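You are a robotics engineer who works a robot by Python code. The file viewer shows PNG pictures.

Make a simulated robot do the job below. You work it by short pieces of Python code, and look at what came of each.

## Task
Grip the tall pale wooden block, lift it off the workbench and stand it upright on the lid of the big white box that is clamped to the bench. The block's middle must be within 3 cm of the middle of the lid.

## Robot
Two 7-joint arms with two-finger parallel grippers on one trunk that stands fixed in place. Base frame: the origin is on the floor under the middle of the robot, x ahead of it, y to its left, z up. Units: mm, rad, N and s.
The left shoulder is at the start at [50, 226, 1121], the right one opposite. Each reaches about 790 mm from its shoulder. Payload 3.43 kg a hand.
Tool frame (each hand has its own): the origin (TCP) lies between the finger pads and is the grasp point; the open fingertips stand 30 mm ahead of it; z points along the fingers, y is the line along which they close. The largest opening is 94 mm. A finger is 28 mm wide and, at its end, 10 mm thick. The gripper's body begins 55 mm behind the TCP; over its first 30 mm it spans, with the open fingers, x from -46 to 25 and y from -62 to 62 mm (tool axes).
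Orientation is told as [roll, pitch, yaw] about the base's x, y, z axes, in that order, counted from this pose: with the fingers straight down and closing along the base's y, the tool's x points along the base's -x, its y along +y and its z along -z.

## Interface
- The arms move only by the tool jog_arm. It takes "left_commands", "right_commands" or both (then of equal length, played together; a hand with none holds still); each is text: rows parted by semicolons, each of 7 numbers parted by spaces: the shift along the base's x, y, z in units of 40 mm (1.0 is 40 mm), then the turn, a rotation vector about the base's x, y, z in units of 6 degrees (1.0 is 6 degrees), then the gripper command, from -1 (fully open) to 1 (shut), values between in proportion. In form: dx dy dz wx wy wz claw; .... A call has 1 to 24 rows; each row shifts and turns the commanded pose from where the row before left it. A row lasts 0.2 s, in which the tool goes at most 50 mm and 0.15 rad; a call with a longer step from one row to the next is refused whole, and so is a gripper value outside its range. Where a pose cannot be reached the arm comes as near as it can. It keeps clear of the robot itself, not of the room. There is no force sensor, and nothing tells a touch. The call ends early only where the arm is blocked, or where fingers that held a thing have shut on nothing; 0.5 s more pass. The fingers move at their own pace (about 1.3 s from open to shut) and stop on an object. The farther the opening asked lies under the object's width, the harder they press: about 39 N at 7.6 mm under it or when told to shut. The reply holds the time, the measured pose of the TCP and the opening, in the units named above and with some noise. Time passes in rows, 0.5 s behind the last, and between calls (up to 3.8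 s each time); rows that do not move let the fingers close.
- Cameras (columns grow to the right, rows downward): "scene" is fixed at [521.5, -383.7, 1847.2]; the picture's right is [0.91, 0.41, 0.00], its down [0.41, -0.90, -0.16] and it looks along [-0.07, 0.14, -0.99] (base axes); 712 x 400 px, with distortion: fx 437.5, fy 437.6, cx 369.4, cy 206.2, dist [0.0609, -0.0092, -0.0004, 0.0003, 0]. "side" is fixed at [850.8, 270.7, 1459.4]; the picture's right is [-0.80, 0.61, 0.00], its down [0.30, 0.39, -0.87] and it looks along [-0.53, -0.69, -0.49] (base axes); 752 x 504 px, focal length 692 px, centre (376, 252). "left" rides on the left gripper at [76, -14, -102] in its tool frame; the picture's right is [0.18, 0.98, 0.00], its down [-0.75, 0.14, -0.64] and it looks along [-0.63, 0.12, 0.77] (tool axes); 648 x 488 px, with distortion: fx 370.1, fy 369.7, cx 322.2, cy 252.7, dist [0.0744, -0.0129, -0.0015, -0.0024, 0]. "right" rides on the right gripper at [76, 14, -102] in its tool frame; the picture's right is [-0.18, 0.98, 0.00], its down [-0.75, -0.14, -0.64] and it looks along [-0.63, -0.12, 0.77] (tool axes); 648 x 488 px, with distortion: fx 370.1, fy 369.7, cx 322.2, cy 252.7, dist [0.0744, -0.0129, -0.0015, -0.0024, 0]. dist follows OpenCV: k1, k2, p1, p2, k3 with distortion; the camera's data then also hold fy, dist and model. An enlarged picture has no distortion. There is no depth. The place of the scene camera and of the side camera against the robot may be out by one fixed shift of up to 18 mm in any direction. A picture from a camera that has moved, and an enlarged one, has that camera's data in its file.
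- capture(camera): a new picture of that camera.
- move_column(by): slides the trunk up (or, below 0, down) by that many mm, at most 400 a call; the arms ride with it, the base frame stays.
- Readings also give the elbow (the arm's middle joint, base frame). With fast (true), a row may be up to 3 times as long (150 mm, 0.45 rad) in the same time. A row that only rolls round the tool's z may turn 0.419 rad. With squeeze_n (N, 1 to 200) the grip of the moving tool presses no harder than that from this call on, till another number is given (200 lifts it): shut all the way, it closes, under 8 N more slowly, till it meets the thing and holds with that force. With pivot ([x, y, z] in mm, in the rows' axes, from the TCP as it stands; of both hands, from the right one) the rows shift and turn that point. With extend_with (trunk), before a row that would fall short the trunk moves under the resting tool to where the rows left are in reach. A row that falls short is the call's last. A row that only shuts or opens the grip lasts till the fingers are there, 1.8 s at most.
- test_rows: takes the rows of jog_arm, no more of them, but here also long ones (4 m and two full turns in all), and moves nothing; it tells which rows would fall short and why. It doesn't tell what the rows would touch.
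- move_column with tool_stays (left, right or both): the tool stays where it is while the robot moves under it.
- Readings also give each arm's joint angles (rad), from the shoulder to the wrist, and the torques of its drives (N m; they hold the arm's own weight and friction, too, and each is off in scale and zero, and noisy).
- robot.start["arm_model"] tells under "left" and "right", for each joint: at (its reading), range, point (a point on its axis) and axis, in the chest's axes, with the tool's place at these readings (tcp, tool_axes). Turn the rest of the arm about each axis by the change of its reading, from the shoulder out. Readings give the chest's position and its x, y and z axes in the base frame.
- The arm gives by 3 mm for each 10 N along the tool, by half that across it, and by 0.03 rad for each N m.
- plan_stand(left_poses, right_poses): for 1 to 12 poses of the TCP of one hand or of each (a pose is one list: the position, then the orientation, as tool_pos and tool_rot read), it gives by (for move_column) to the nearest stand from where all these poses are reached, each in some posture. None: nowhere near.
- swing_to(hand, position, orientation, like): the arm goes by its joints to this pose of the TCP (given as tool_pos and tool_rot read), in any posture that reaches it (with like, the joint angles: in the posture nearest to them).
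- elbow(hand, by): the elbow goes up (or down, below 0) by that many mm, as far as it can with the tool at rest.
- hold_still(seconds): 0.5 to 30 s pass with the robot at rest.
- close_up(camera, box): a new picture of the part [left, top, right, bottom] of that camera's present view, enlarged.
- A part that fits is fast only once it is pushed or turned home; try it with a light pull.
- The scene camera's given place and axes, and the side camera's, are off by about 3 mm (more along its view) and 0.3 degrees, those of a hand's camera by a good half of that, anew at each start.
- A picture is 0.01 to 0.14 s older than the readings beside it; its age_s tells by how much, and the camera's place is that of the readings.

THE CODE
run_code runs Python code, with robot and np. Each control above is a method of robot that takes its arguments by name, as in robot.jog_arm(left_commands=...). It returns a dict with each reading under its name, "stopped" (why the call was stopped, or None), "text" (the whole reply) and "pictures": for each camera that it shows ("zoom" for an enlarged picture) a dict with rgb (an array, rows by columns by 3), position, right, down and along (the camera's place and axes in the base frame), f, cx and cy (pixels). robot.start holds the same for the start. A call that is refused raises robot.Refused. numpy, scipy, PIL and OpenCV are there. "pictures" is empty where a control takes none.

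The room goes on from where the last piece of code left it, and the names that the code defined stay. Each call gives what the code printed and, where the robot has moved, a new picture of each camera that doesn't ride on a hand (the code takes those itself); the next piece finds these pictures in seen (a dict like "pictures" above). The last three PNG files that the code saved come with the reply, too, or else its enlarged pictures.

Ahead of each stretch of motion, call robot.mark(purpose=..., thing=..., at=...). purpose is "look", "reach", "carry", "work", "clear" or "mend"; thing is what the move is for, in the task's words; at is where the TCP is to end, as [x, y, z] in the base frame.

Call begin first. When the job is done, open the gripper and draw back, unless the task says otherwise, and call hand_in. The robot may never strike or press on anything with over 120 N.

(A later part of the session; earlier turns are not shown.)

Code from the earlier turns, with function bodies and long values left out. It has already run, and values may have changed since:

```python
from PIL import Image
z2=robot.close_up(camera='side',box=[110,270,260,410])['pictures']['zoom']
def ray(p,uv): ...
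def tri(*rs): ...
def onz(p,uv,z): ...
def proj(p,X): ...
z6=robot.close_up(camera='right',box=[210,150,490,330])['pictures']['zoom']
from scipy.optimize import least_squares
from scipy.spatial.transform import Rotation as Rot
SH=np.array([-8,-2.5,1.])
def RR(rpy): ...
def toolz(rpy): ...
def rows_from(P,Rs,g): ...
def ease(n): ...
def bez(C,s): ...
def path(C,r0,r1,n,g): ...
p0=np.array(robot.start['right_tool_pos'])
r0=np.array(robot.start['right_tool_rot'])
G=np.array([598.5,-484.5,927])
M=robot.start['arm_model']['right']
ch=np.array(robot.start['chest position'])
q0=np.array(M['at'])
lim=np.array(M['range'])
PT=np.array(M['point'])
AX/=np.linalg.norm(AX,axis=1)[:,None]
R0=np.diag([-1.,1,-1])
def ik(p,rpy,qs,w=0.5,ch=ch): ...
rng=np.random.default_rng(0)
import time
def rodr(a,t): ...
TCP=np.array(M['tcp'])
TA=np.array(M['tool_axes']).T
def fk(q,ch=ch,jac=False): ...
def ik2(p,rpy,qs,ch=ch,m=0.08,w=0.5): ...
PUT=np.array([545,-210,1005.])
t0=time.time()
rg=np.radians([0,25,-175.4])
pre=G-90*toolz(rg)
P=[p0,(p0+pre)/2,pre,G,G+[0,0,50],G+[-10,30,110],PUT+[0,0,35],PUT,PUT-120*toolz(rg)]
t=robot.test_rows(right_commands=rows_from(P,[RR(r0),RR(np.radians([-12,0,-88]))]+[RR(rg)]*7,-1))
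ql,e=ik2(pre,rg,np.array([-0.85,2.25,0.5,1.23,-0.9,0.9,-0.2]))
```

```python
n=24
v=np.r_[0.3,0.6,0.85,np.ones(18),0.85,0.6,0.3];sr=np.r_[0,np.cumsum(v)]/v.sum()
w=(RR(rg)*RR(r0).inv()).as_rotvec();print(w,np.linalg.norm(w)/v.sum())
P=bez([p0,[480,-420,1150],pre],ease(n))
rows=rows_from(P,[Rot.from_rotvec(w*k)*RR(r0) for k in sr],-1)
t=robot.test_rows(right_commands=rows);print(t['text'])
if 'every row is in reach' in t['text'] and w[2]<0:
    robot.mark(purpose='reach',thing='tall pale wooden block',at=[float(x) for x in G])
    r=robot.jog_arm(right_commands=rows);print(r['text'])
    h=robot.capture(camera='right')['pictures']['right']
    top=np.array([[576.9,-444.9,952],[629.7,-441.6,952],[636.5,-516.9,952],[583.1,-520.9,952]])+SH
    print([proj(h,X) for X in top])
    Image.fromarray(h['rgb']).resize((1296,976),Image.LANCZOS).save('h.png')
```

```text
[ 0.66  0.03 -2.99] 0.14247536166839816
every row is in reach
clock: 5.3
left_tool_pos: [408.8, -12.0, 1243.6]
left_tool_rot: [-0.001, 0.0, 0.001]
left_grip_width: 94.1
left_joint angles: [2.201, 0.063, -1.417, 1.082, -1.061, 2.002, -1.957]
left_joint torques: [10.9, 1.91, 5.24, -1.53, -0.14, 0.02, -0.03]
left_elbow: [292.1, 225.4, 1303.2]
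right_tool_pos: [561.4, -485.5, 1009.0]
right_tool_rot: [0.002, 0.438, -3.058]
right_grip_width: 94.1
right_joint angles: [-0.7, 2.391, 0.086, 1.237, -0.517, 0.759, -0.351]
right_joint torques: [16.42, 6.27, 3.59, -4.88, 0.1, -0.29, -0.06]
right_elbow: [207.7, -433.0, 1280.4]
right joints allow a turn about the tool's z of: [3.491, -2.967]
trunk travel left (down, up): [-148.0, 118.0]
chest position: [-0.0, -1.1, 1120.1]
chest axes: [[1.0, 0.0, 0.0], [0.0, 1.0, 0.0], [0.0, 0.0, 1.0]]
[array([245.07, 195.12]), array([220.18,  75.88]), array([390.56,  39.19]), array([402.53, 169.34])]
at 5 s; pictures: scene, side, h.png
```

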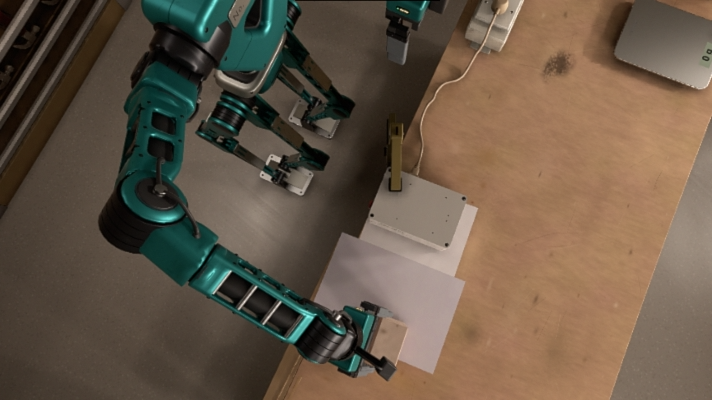

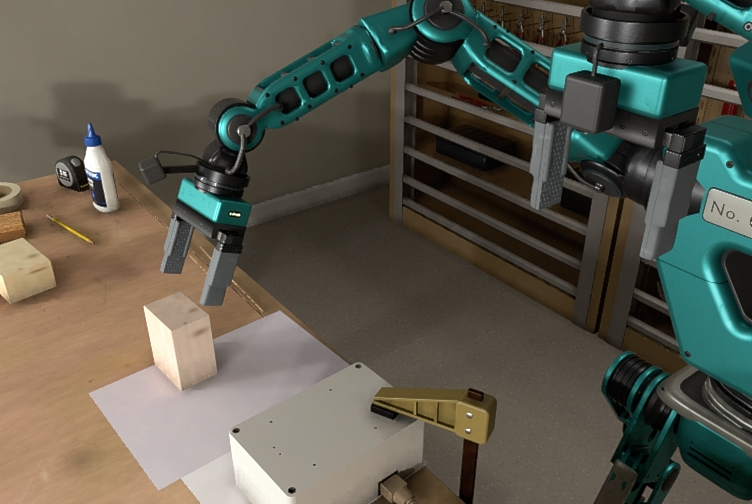

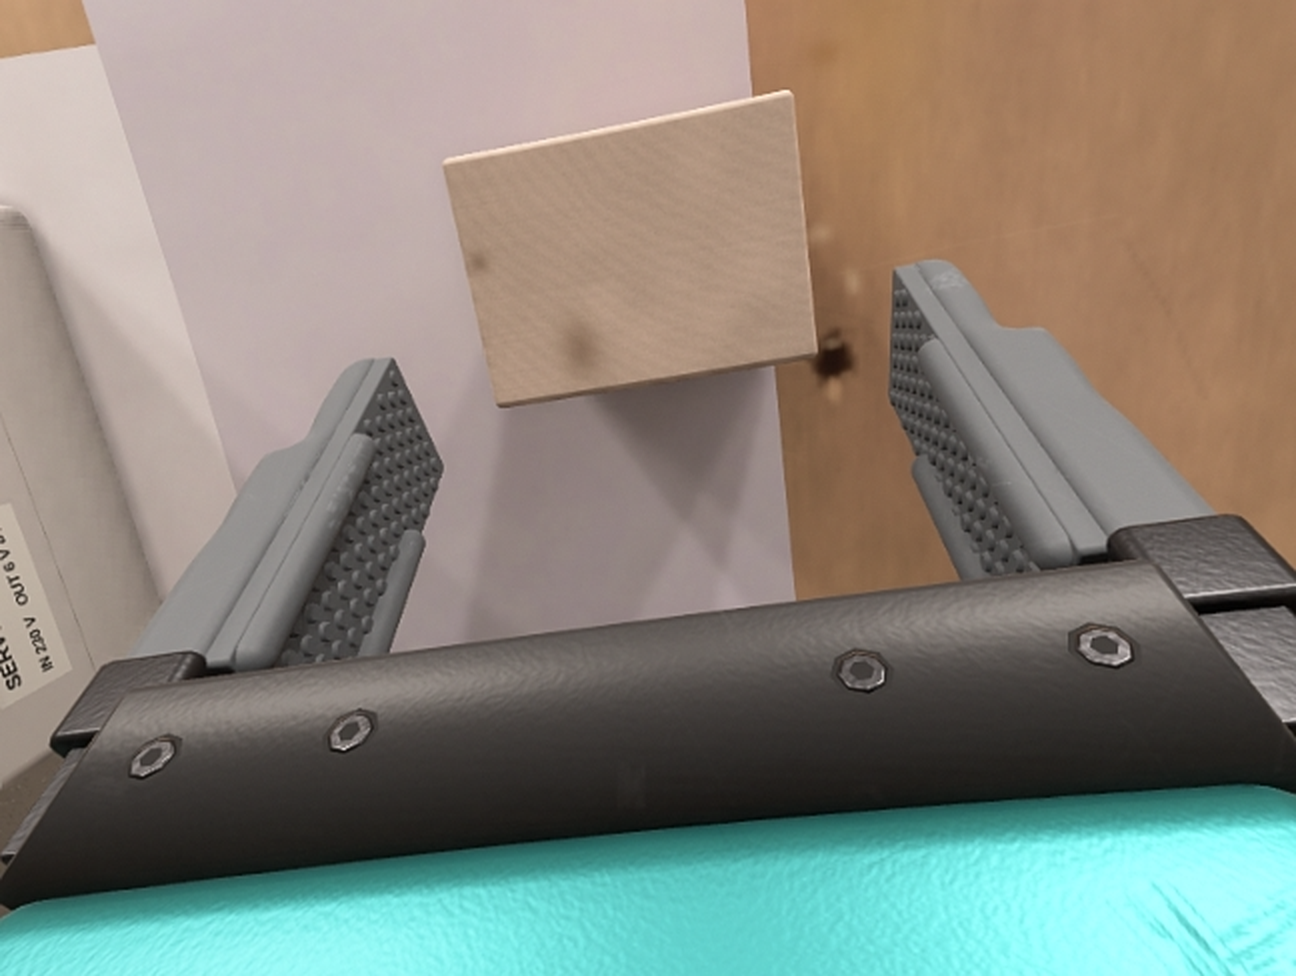

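```python
uv=np.array([(498,405),(443,161),(792,91),(816,355)])/2-0.25
T=np.array([onz(h,u,953) for u in uv]);print(T,T.mean(0))
print('sizes',[np.linalg.norm(T[i]-T[(i+1)%4]).round(1) for i in range(4)],'yaw',np.degrees(np.arctan2(*(T[1]-T[0]+T[2]-T[3])[[1,0]])),np.degrees(np.arctan2(*(T[0]-T[3]+T[1]-T[2])[[1,0]]))-90)
pc=np.array(r['right_tool_pos']);rc=np.array(r['right_tool_rot']);Rt=RR(rc).as_matrix()@R0
print('cam in tool',Rt.T@(h['position']-pc))
print('block in tool',(T-pc)@Rt)
for u in ((392,358),(443,467),(892,268),(889,398)):
    o,d=ray(h,np.array(u)/2-0.25);o=Rt.T@(o-pc);d=Rt.T@d;print('tip',o+d*(30-o[2])/d[2])
print(tri(ray(h,uv[0]),ray(z6,(162,397))),tri(ray(h,uv[3]),ray(z6,(51,415))))
```

```text
[[ 565.32 -448.72  953.  ]
 [ 619.94 -444.27  953.  ]
 [ 626.04 -521.51  953.  ]
 [ 571.3  -525.71  953.  ]] [ 595.65 -485.05  953.  ]
sizes [np.float64(54.8), np.float64(77.5), np.float64(54.9), np.float64(77.2)] yaw 4.521629367172266 4.481027489275604
cam in tool [  72.73   17.04 -102.28]
block in tool [[-17.43 -36.43  53.6 ]
 [ 32.19 -36.35  76.84]
 [ 31.86  41.12  76.84]
 [-17.85  40.79  53.56]]
tip [ 10.26 -45.39  30.  ]
tip [-17.1  -45.26  30.  ]
tip [10.91 51.22 30.  ]
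tip [-16.98  51.58  30.  ]
(array([ 566.3 , -449.58,  958.53]), [0.8, 0.8]) (array([ 571.69, -524.95,  957.29]), [0.2, 0.2])
at 5 s; pictures: none, as the robot has not moved
```

```python
BC=T.mean(0)+Rt@[3.2,-3,0];G=np.array([BC[0],BC[1],927.]);print(G)
robot.mark(purpose='reach',thing='tall pale wooden block',at=[float(x) for x in G])
rows,_=path([pc,G],rc,rc,7,-1)
r=robot.jog_arm(right_commands=rows+'; 0 0 0 0 0 0 1');print({k:v for k,v in r.items() if k.startswith('right') or k=='stopped'})
h2=robot.capture(camera='right')['pictures']['right'];Image.fromarray(h2['rgb']).save('h.png')
z8=robot.close_up(camera='side',box=[110,270,260,410])['pictures']['zoom'];Image.fromarray(z8['rgb']).save('z8.png')
```

```text
[ 598.29 -481.82  927.  ]
{'stopped': None, 'right_tool_pos': [597.2, -483.2, 925.2], 'right_tool_rot': [-0.001, 0.437, -3.057], 'right_grip_width': 80.6, 'right_joint angles': [-1.035, 2.412, 0.237, 1.052, -0.456, 0.672, -0.41], 'right_joint torques': [20.36, 3.86, 3.12, -4.54, 0.06, -0.39, -0.03], 'right_elbow': [255.1, -422.6, 1223.5], "right joints allow a turn about the tool's z of": [3.665, -2.793]}
at 8 s; pictures: scene, side, h.png, z8.png
```

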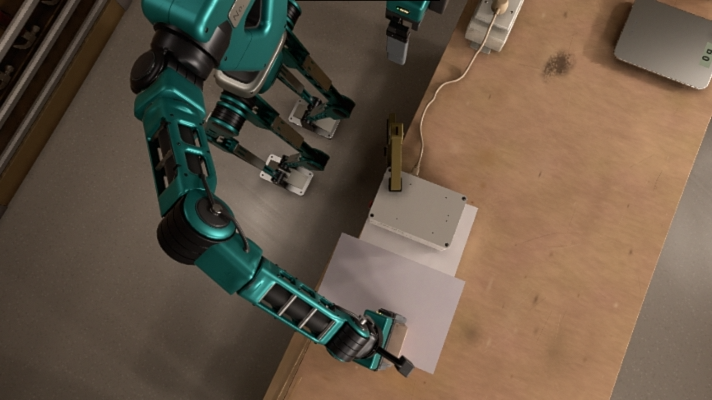

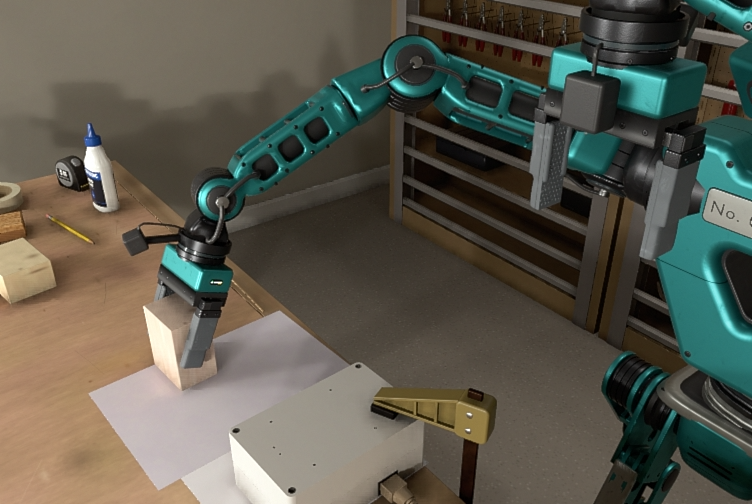

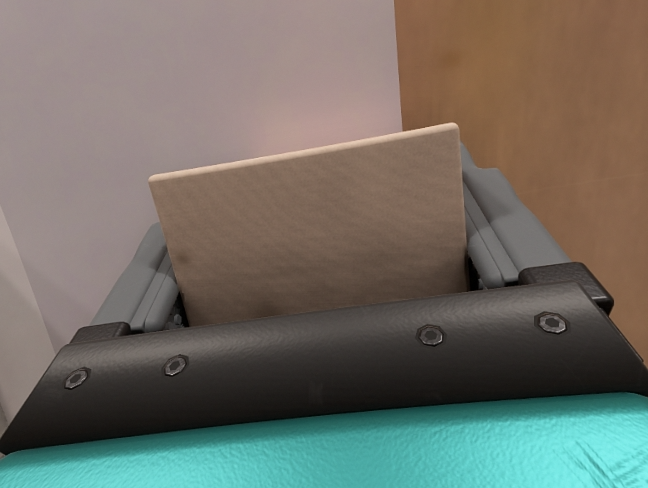

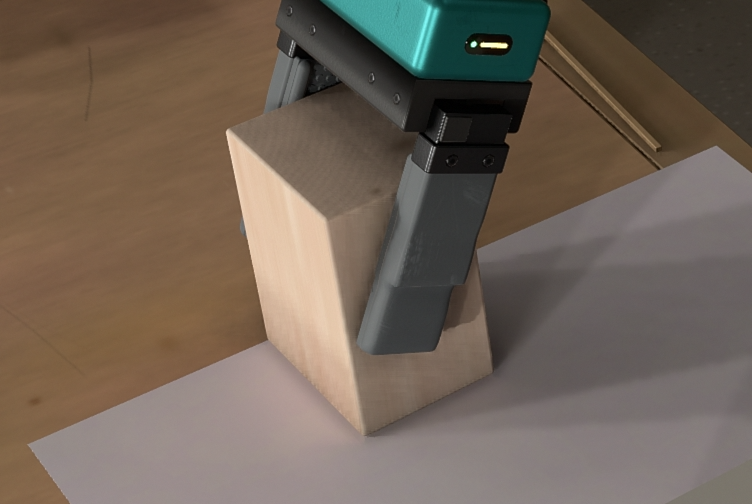

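```python
c=robot.capture(camera='right');print(c['text'])
Image.fromarray(c['pictures']['right']['rgb']).resize((1296,976),Image.LANCZOS).save('h.png')
print(np.abs(c['pictures']['right']['rgb'].astype(int)-h2['rgb']).mean())
```

```text
taken
3.3118106152600686
at 8 s; pictures: h.png
```

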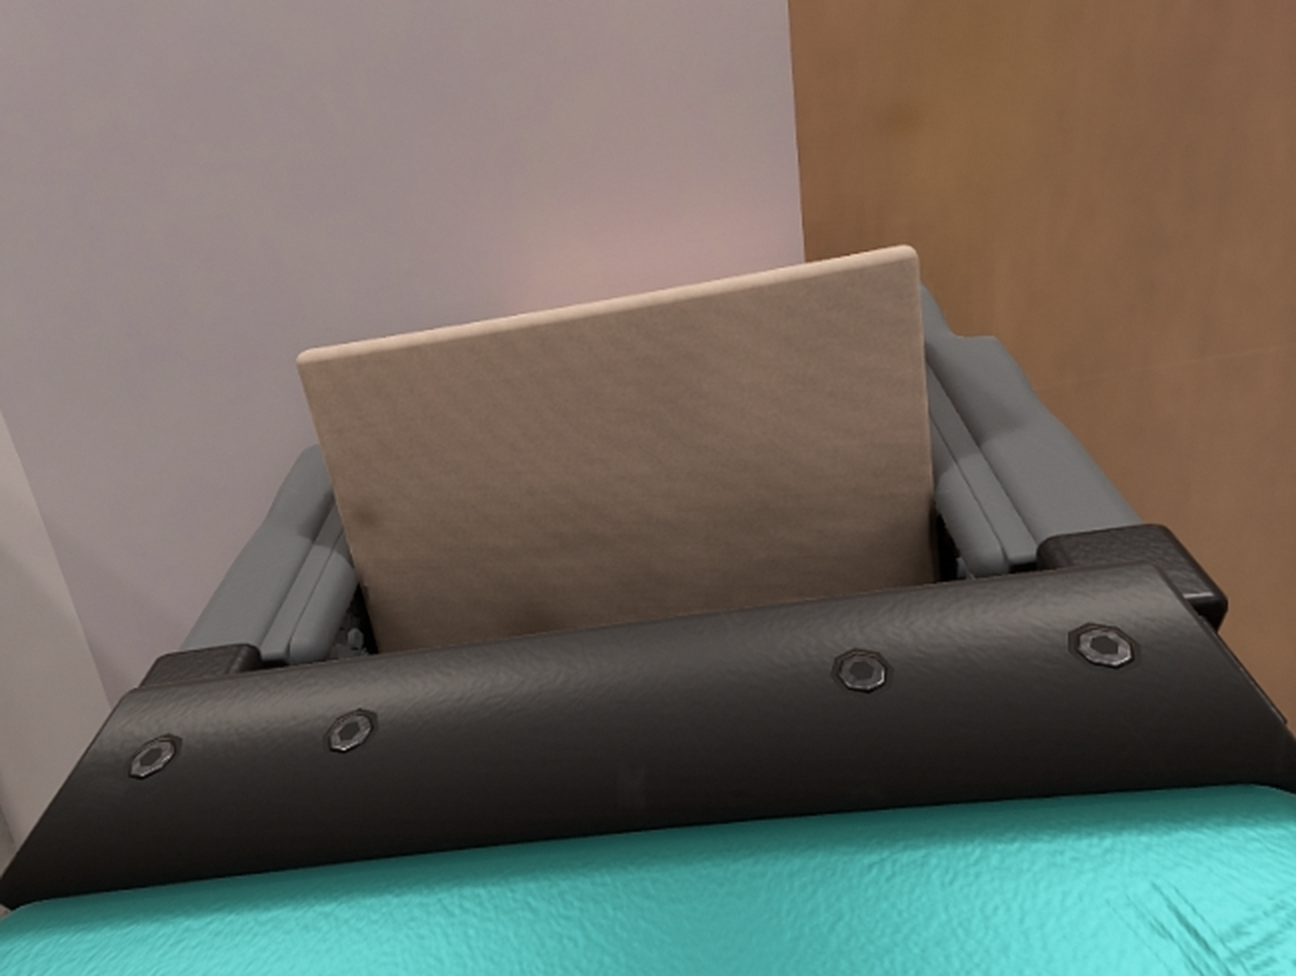

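```python
pg=np.array(r['right_tool_pos']);rgm=np.array(r['right_tool_rot'])
LID=np.array([552.9,-207.6,933])+SH
PUT=np.array([LID[0]-(BC[0]-pg[0])+1,LID[1]-(BC[1]-pg[1]),pg[2]+78.2]);print(PUT)
rows,P=path([pg,pg+[0,0,110],pg+[-10,20,160],PUT+[0,-30,75],PUT+[0,0,18]],rgm,rgm,17,1);print(P.round())
t=robot.test_rows(right_commands=rows);print(t['text'])
if 'every row is in reach' in t['text']:
    robot.mark(purpose='carry',thing='tall pale wooden block',at=[float(x) for x in PUT])
    r=robot.jog_arm(right_commands=rows);print({k:v for k,v in r.items() if k.startswith('right') or k=='stopped'})
    h3=robot.capture(camera='right')['pictures']['right'];Image.fromarray(h3['rgb']).save('h.png')
    z9=robot.close_up(camera='side',box=[200,290,460,504])['pictures']['zoom'];Image.fromarray(z9['rgb']).save('z9.png')
    d=np.array(r['right_tool_pos'])-pg
    for nme,u,zz in (('Ab',(493,372),855),('Bb',(366,436),855),('Cb',(268,340),855),('B',(329,218),952),('C',(228,130),952)):
        print(nme,proj(z9,onz(z2,u,zz)+d))
```

```text
[ 544.81 -211.48 1003.4 ]
[[ 597. -483.  925.]
 [ 597. -483.  928.]
 [ 597. -483.  938.]
 [ 597. -482.  953.]
 [ 596. -480.  974.]
 [ 594. -474.  999.]
 [ 590. -459. 1024.]
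 [ 585. -434. 1044.]
 [ 578. -403. 1056.]
 [ 571. -369. 1062.]
 [ 565. -336. 1063.]
 [ 559. -304. 1061.]
 [ 554. -275. 1056.]
 [ 550. -251. 1049.]
 [ 547. -232. 1040.]
 [ 545. -219. 1031.]
 [ 545. -213. 1024.]
 [ 545. -211. 1021.]]
every row is in reach
{'stopped': None, 'right_tool_pos': [542.9, -212.2, 1023.1], 'right_tool_rot': [0.003, 0.434, -3.057], 'right_grip_width': 80.6, 'right_joint angles': [-0.866, 2.47, 0.831, 1.719, -1.391, 0.96, 0.833], 'right_joint torques': [19.41, 1.97, 5.75, -3.41, -0.31, -0.38, -0.05], 'right_elbow': [248.1, -402.8, 1269.2], "right joints allow a turn about the tool's z of": [2.094, -3.84]}
Ab [467.32 287.05]
Bb [375.69 345.4 ]
Cb [271.45 258.3 ]
B [368.94 165.28]
C [258.62  85.96]
at 12 s; pictures: scene, side, h.png, z9.png
```

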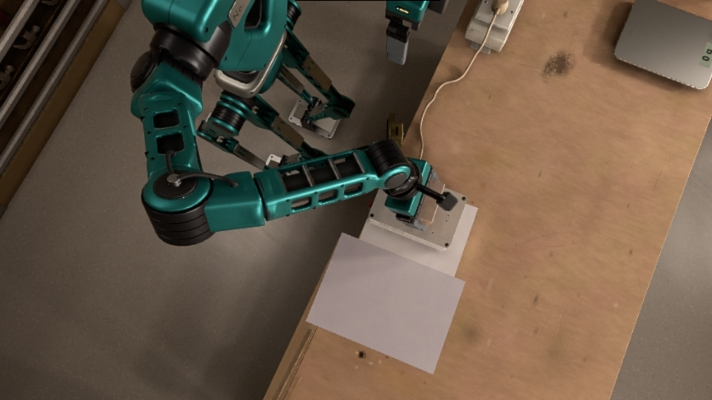

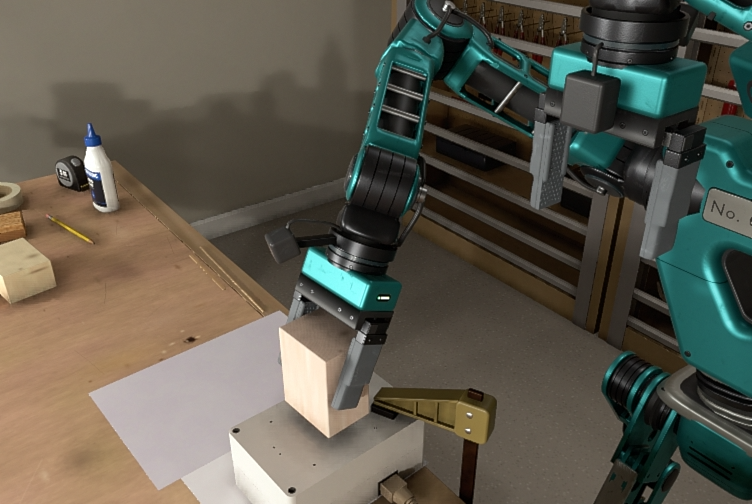

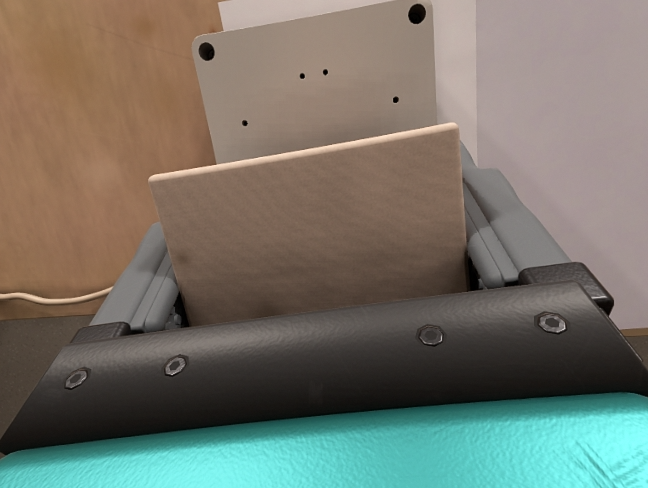

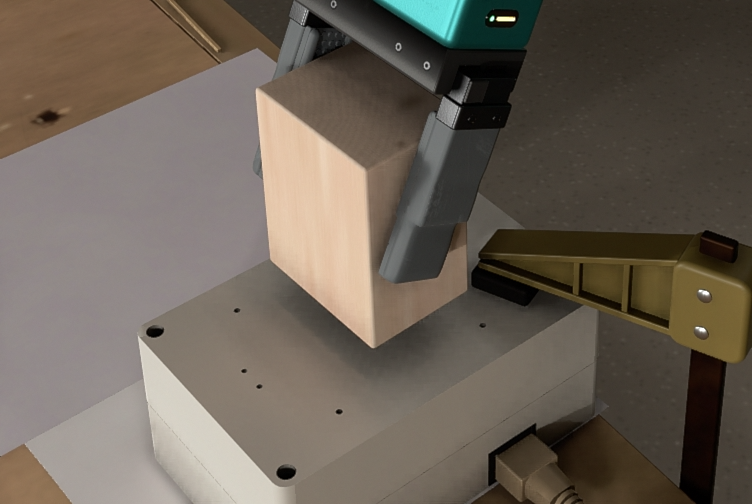

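```python
pc=np.array(r['right_tool_pos'])
robot.mark(purpose='carry',thing='tall pale wooden block',at=[float(x) for x in PUT])
rows,P=path([pc,PUT+[0,0,-0.5]],rgm,rgm,5,1)
r=robot.jog_arm(right_commands=rows);print({k:v for k,v in r.items() if k.startswith('right') or k=='stopped'})
h4=robot.capture(camera='right')['pictures']['right'];Image.fromarray(h4['rgb']).save('h.png')
z10=robot.close_up(camera='side',box=[200,290,460,504])['pictures']['zoom'];Image.fromarray(z10['rgb']).save('z10.png')
```

```text
{'stopped': None, 'right_tool_pos': [546.7, -211.6, 1003.5], 'right_tool_rot': [-0.002, 0.437, -3.06], 'right_grip_width': 80.6, 'right_joint angles': [-0.897, 2.482, 0.808, 1.723, -1.424, 0.911, 0.86], 'right_joint torques': [18.75, 1.92, 4.91, -2.62, -0.31, -0.25, 0.0], 'right_elbow': [254.2, -402.0, 1265.9], "right joints allow a turn about the tool's z of": [2.094, -3.84]}
at 13 s; pictures: scene, side, h.png, z10.png
```

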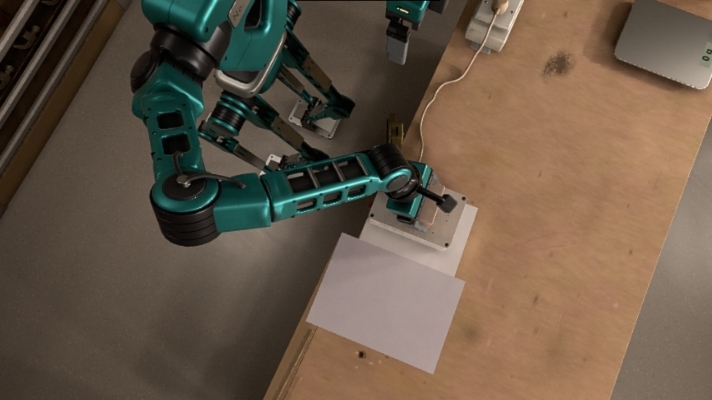

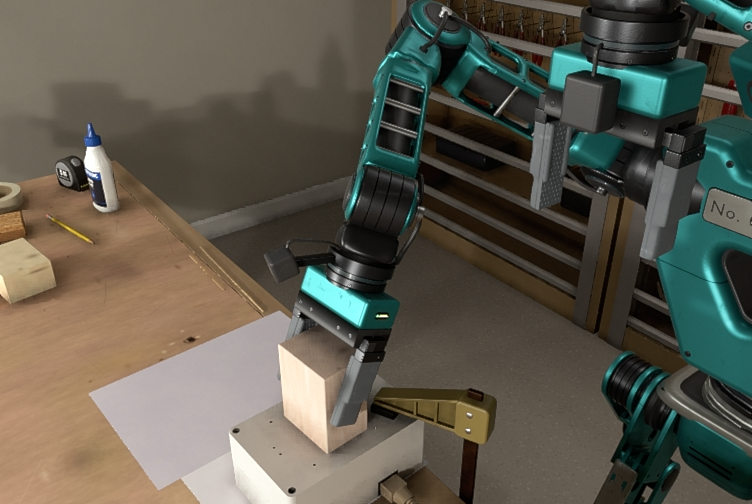

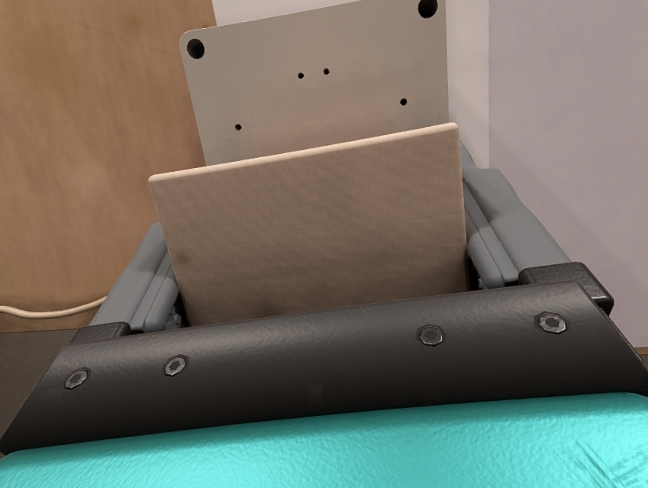

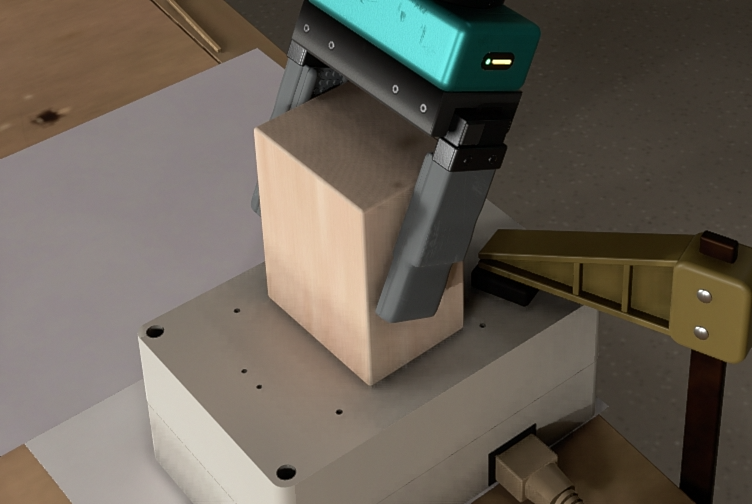

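```python
pc=np.array(r['right_tool_pos']);END=pc-125*toolz(rgm)
rows,P=path([pc,END],rgm,rgm,8,-1);rows='0 0 0 0 0 0 -1; '+rows
t=robot.test_rows(right_commands=rows);print(t['text'],END)
if 'every row is in reach' in t['text']:
    robot.mark(purpose='clear',thing='tall pale wooden block',at=[float(x) for x in END])
    r=robot.jog_arm(right_commands=rows);print({k:v for k,v in r.items() if k.startswith('right') or k=='stopped'})
    z11=robot.close_up(camera='side',box=[200,290,460,504])['pictures']['zoom'];Image.fromarray(z11['rgb']).save('z11.png')
    z12=robot.close_up(camera='scene',box=[340,140,500,270])['pictures']['zoom'];Image.fromarray(z12['rgb']).save('z12.png')
    h5=robot.capture(camera='right')['pictures']['right'];Image.fromarray(h5['rgb']).save('h.png')
```

```text
every row is in reach [ 494.   -216.19 1116.75]
{'stopped': None, 'right_tool_pos': [493.8, -214.8, 1116.7], 'right_tool_rot': [-0.002, 0.439, -3.06], 'right_grip_width': 93.7, 'right_joint angles': [-0.627, 2.389, 0.89, 1.817, -1.248, 1.164, 0.796], 'right_joint torques': [14.61, 2.9, 5.03, -3.61, -0.28, -0.22, 0.0], 'right_elbow': [198.5, -422.2, 1299.6], "right joints allow a turn about the tool's z of": [2.269, -3.84]}
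at 16 s; pictures: scene, side, z11.png, z12.png, h.png
```

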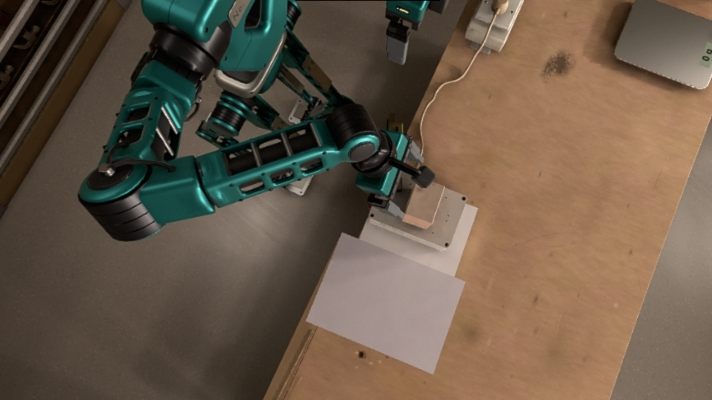

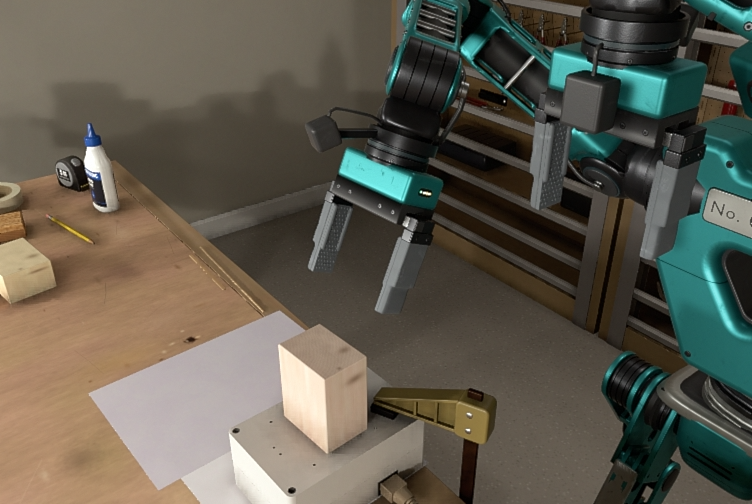

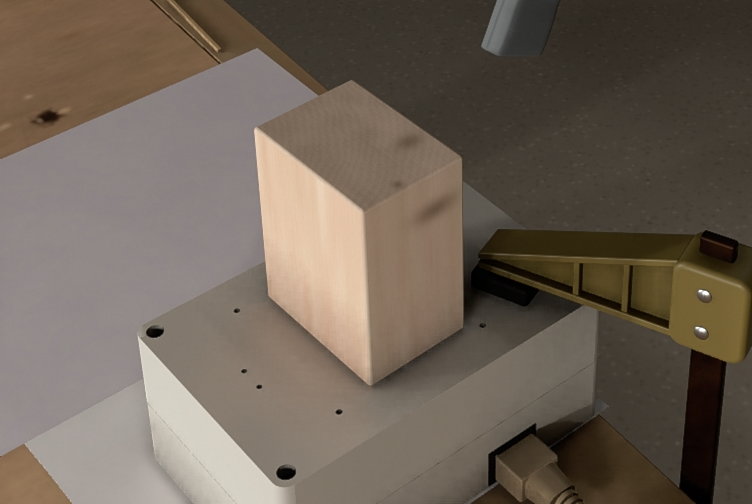

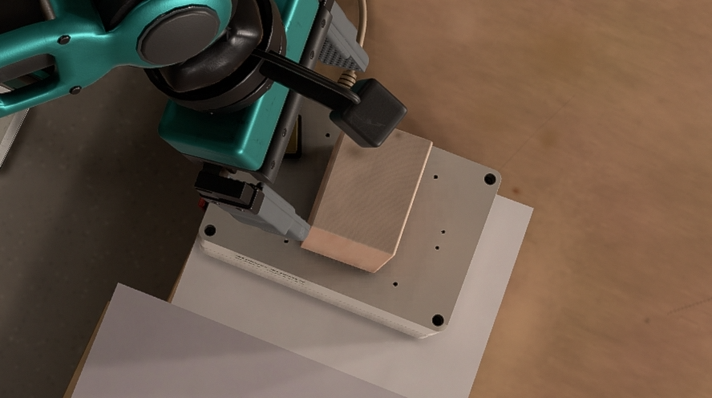

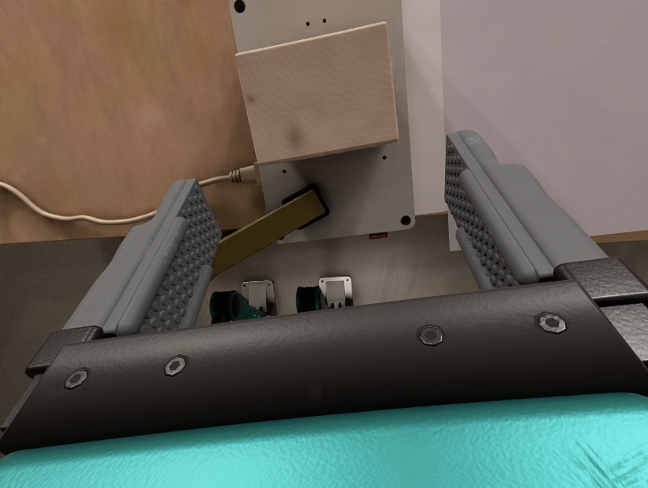

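```python
b=(onz(z11,(268,297),933)+onz(z11,(463,328),933))/2
print('base centre',b,'offset',b-(LID-SH),np.linalg.norm((b-(LID-SH))[:2]))
print('top corners',tri(ray(z12,(433,142)),ray(z11,(364,210))),tri(ray(z12,(393,255)),ray(z11,(255,128))),'bottom',tri(ray(z12,(375,273)),ray(z11,(268,297))))
```

```text
base centre [ 555.43 -207.89  933.  ] offset [ 2.53 -0.29  0.  ] 2.5501202675514456
top corners (array([ 580.01, -168.8 , 1030.86]), [2.2, 2.2]) (array([ 585.85, -244.27, 1029.51]), [1.6, 1.6]) bottom (array([ 586.98, -244.26,  932.89]), [1.9, 1.9])
at 16 s; pictures: none, as the robot has not moved
```

Request:
hand_in()

```text
Handed in.
```

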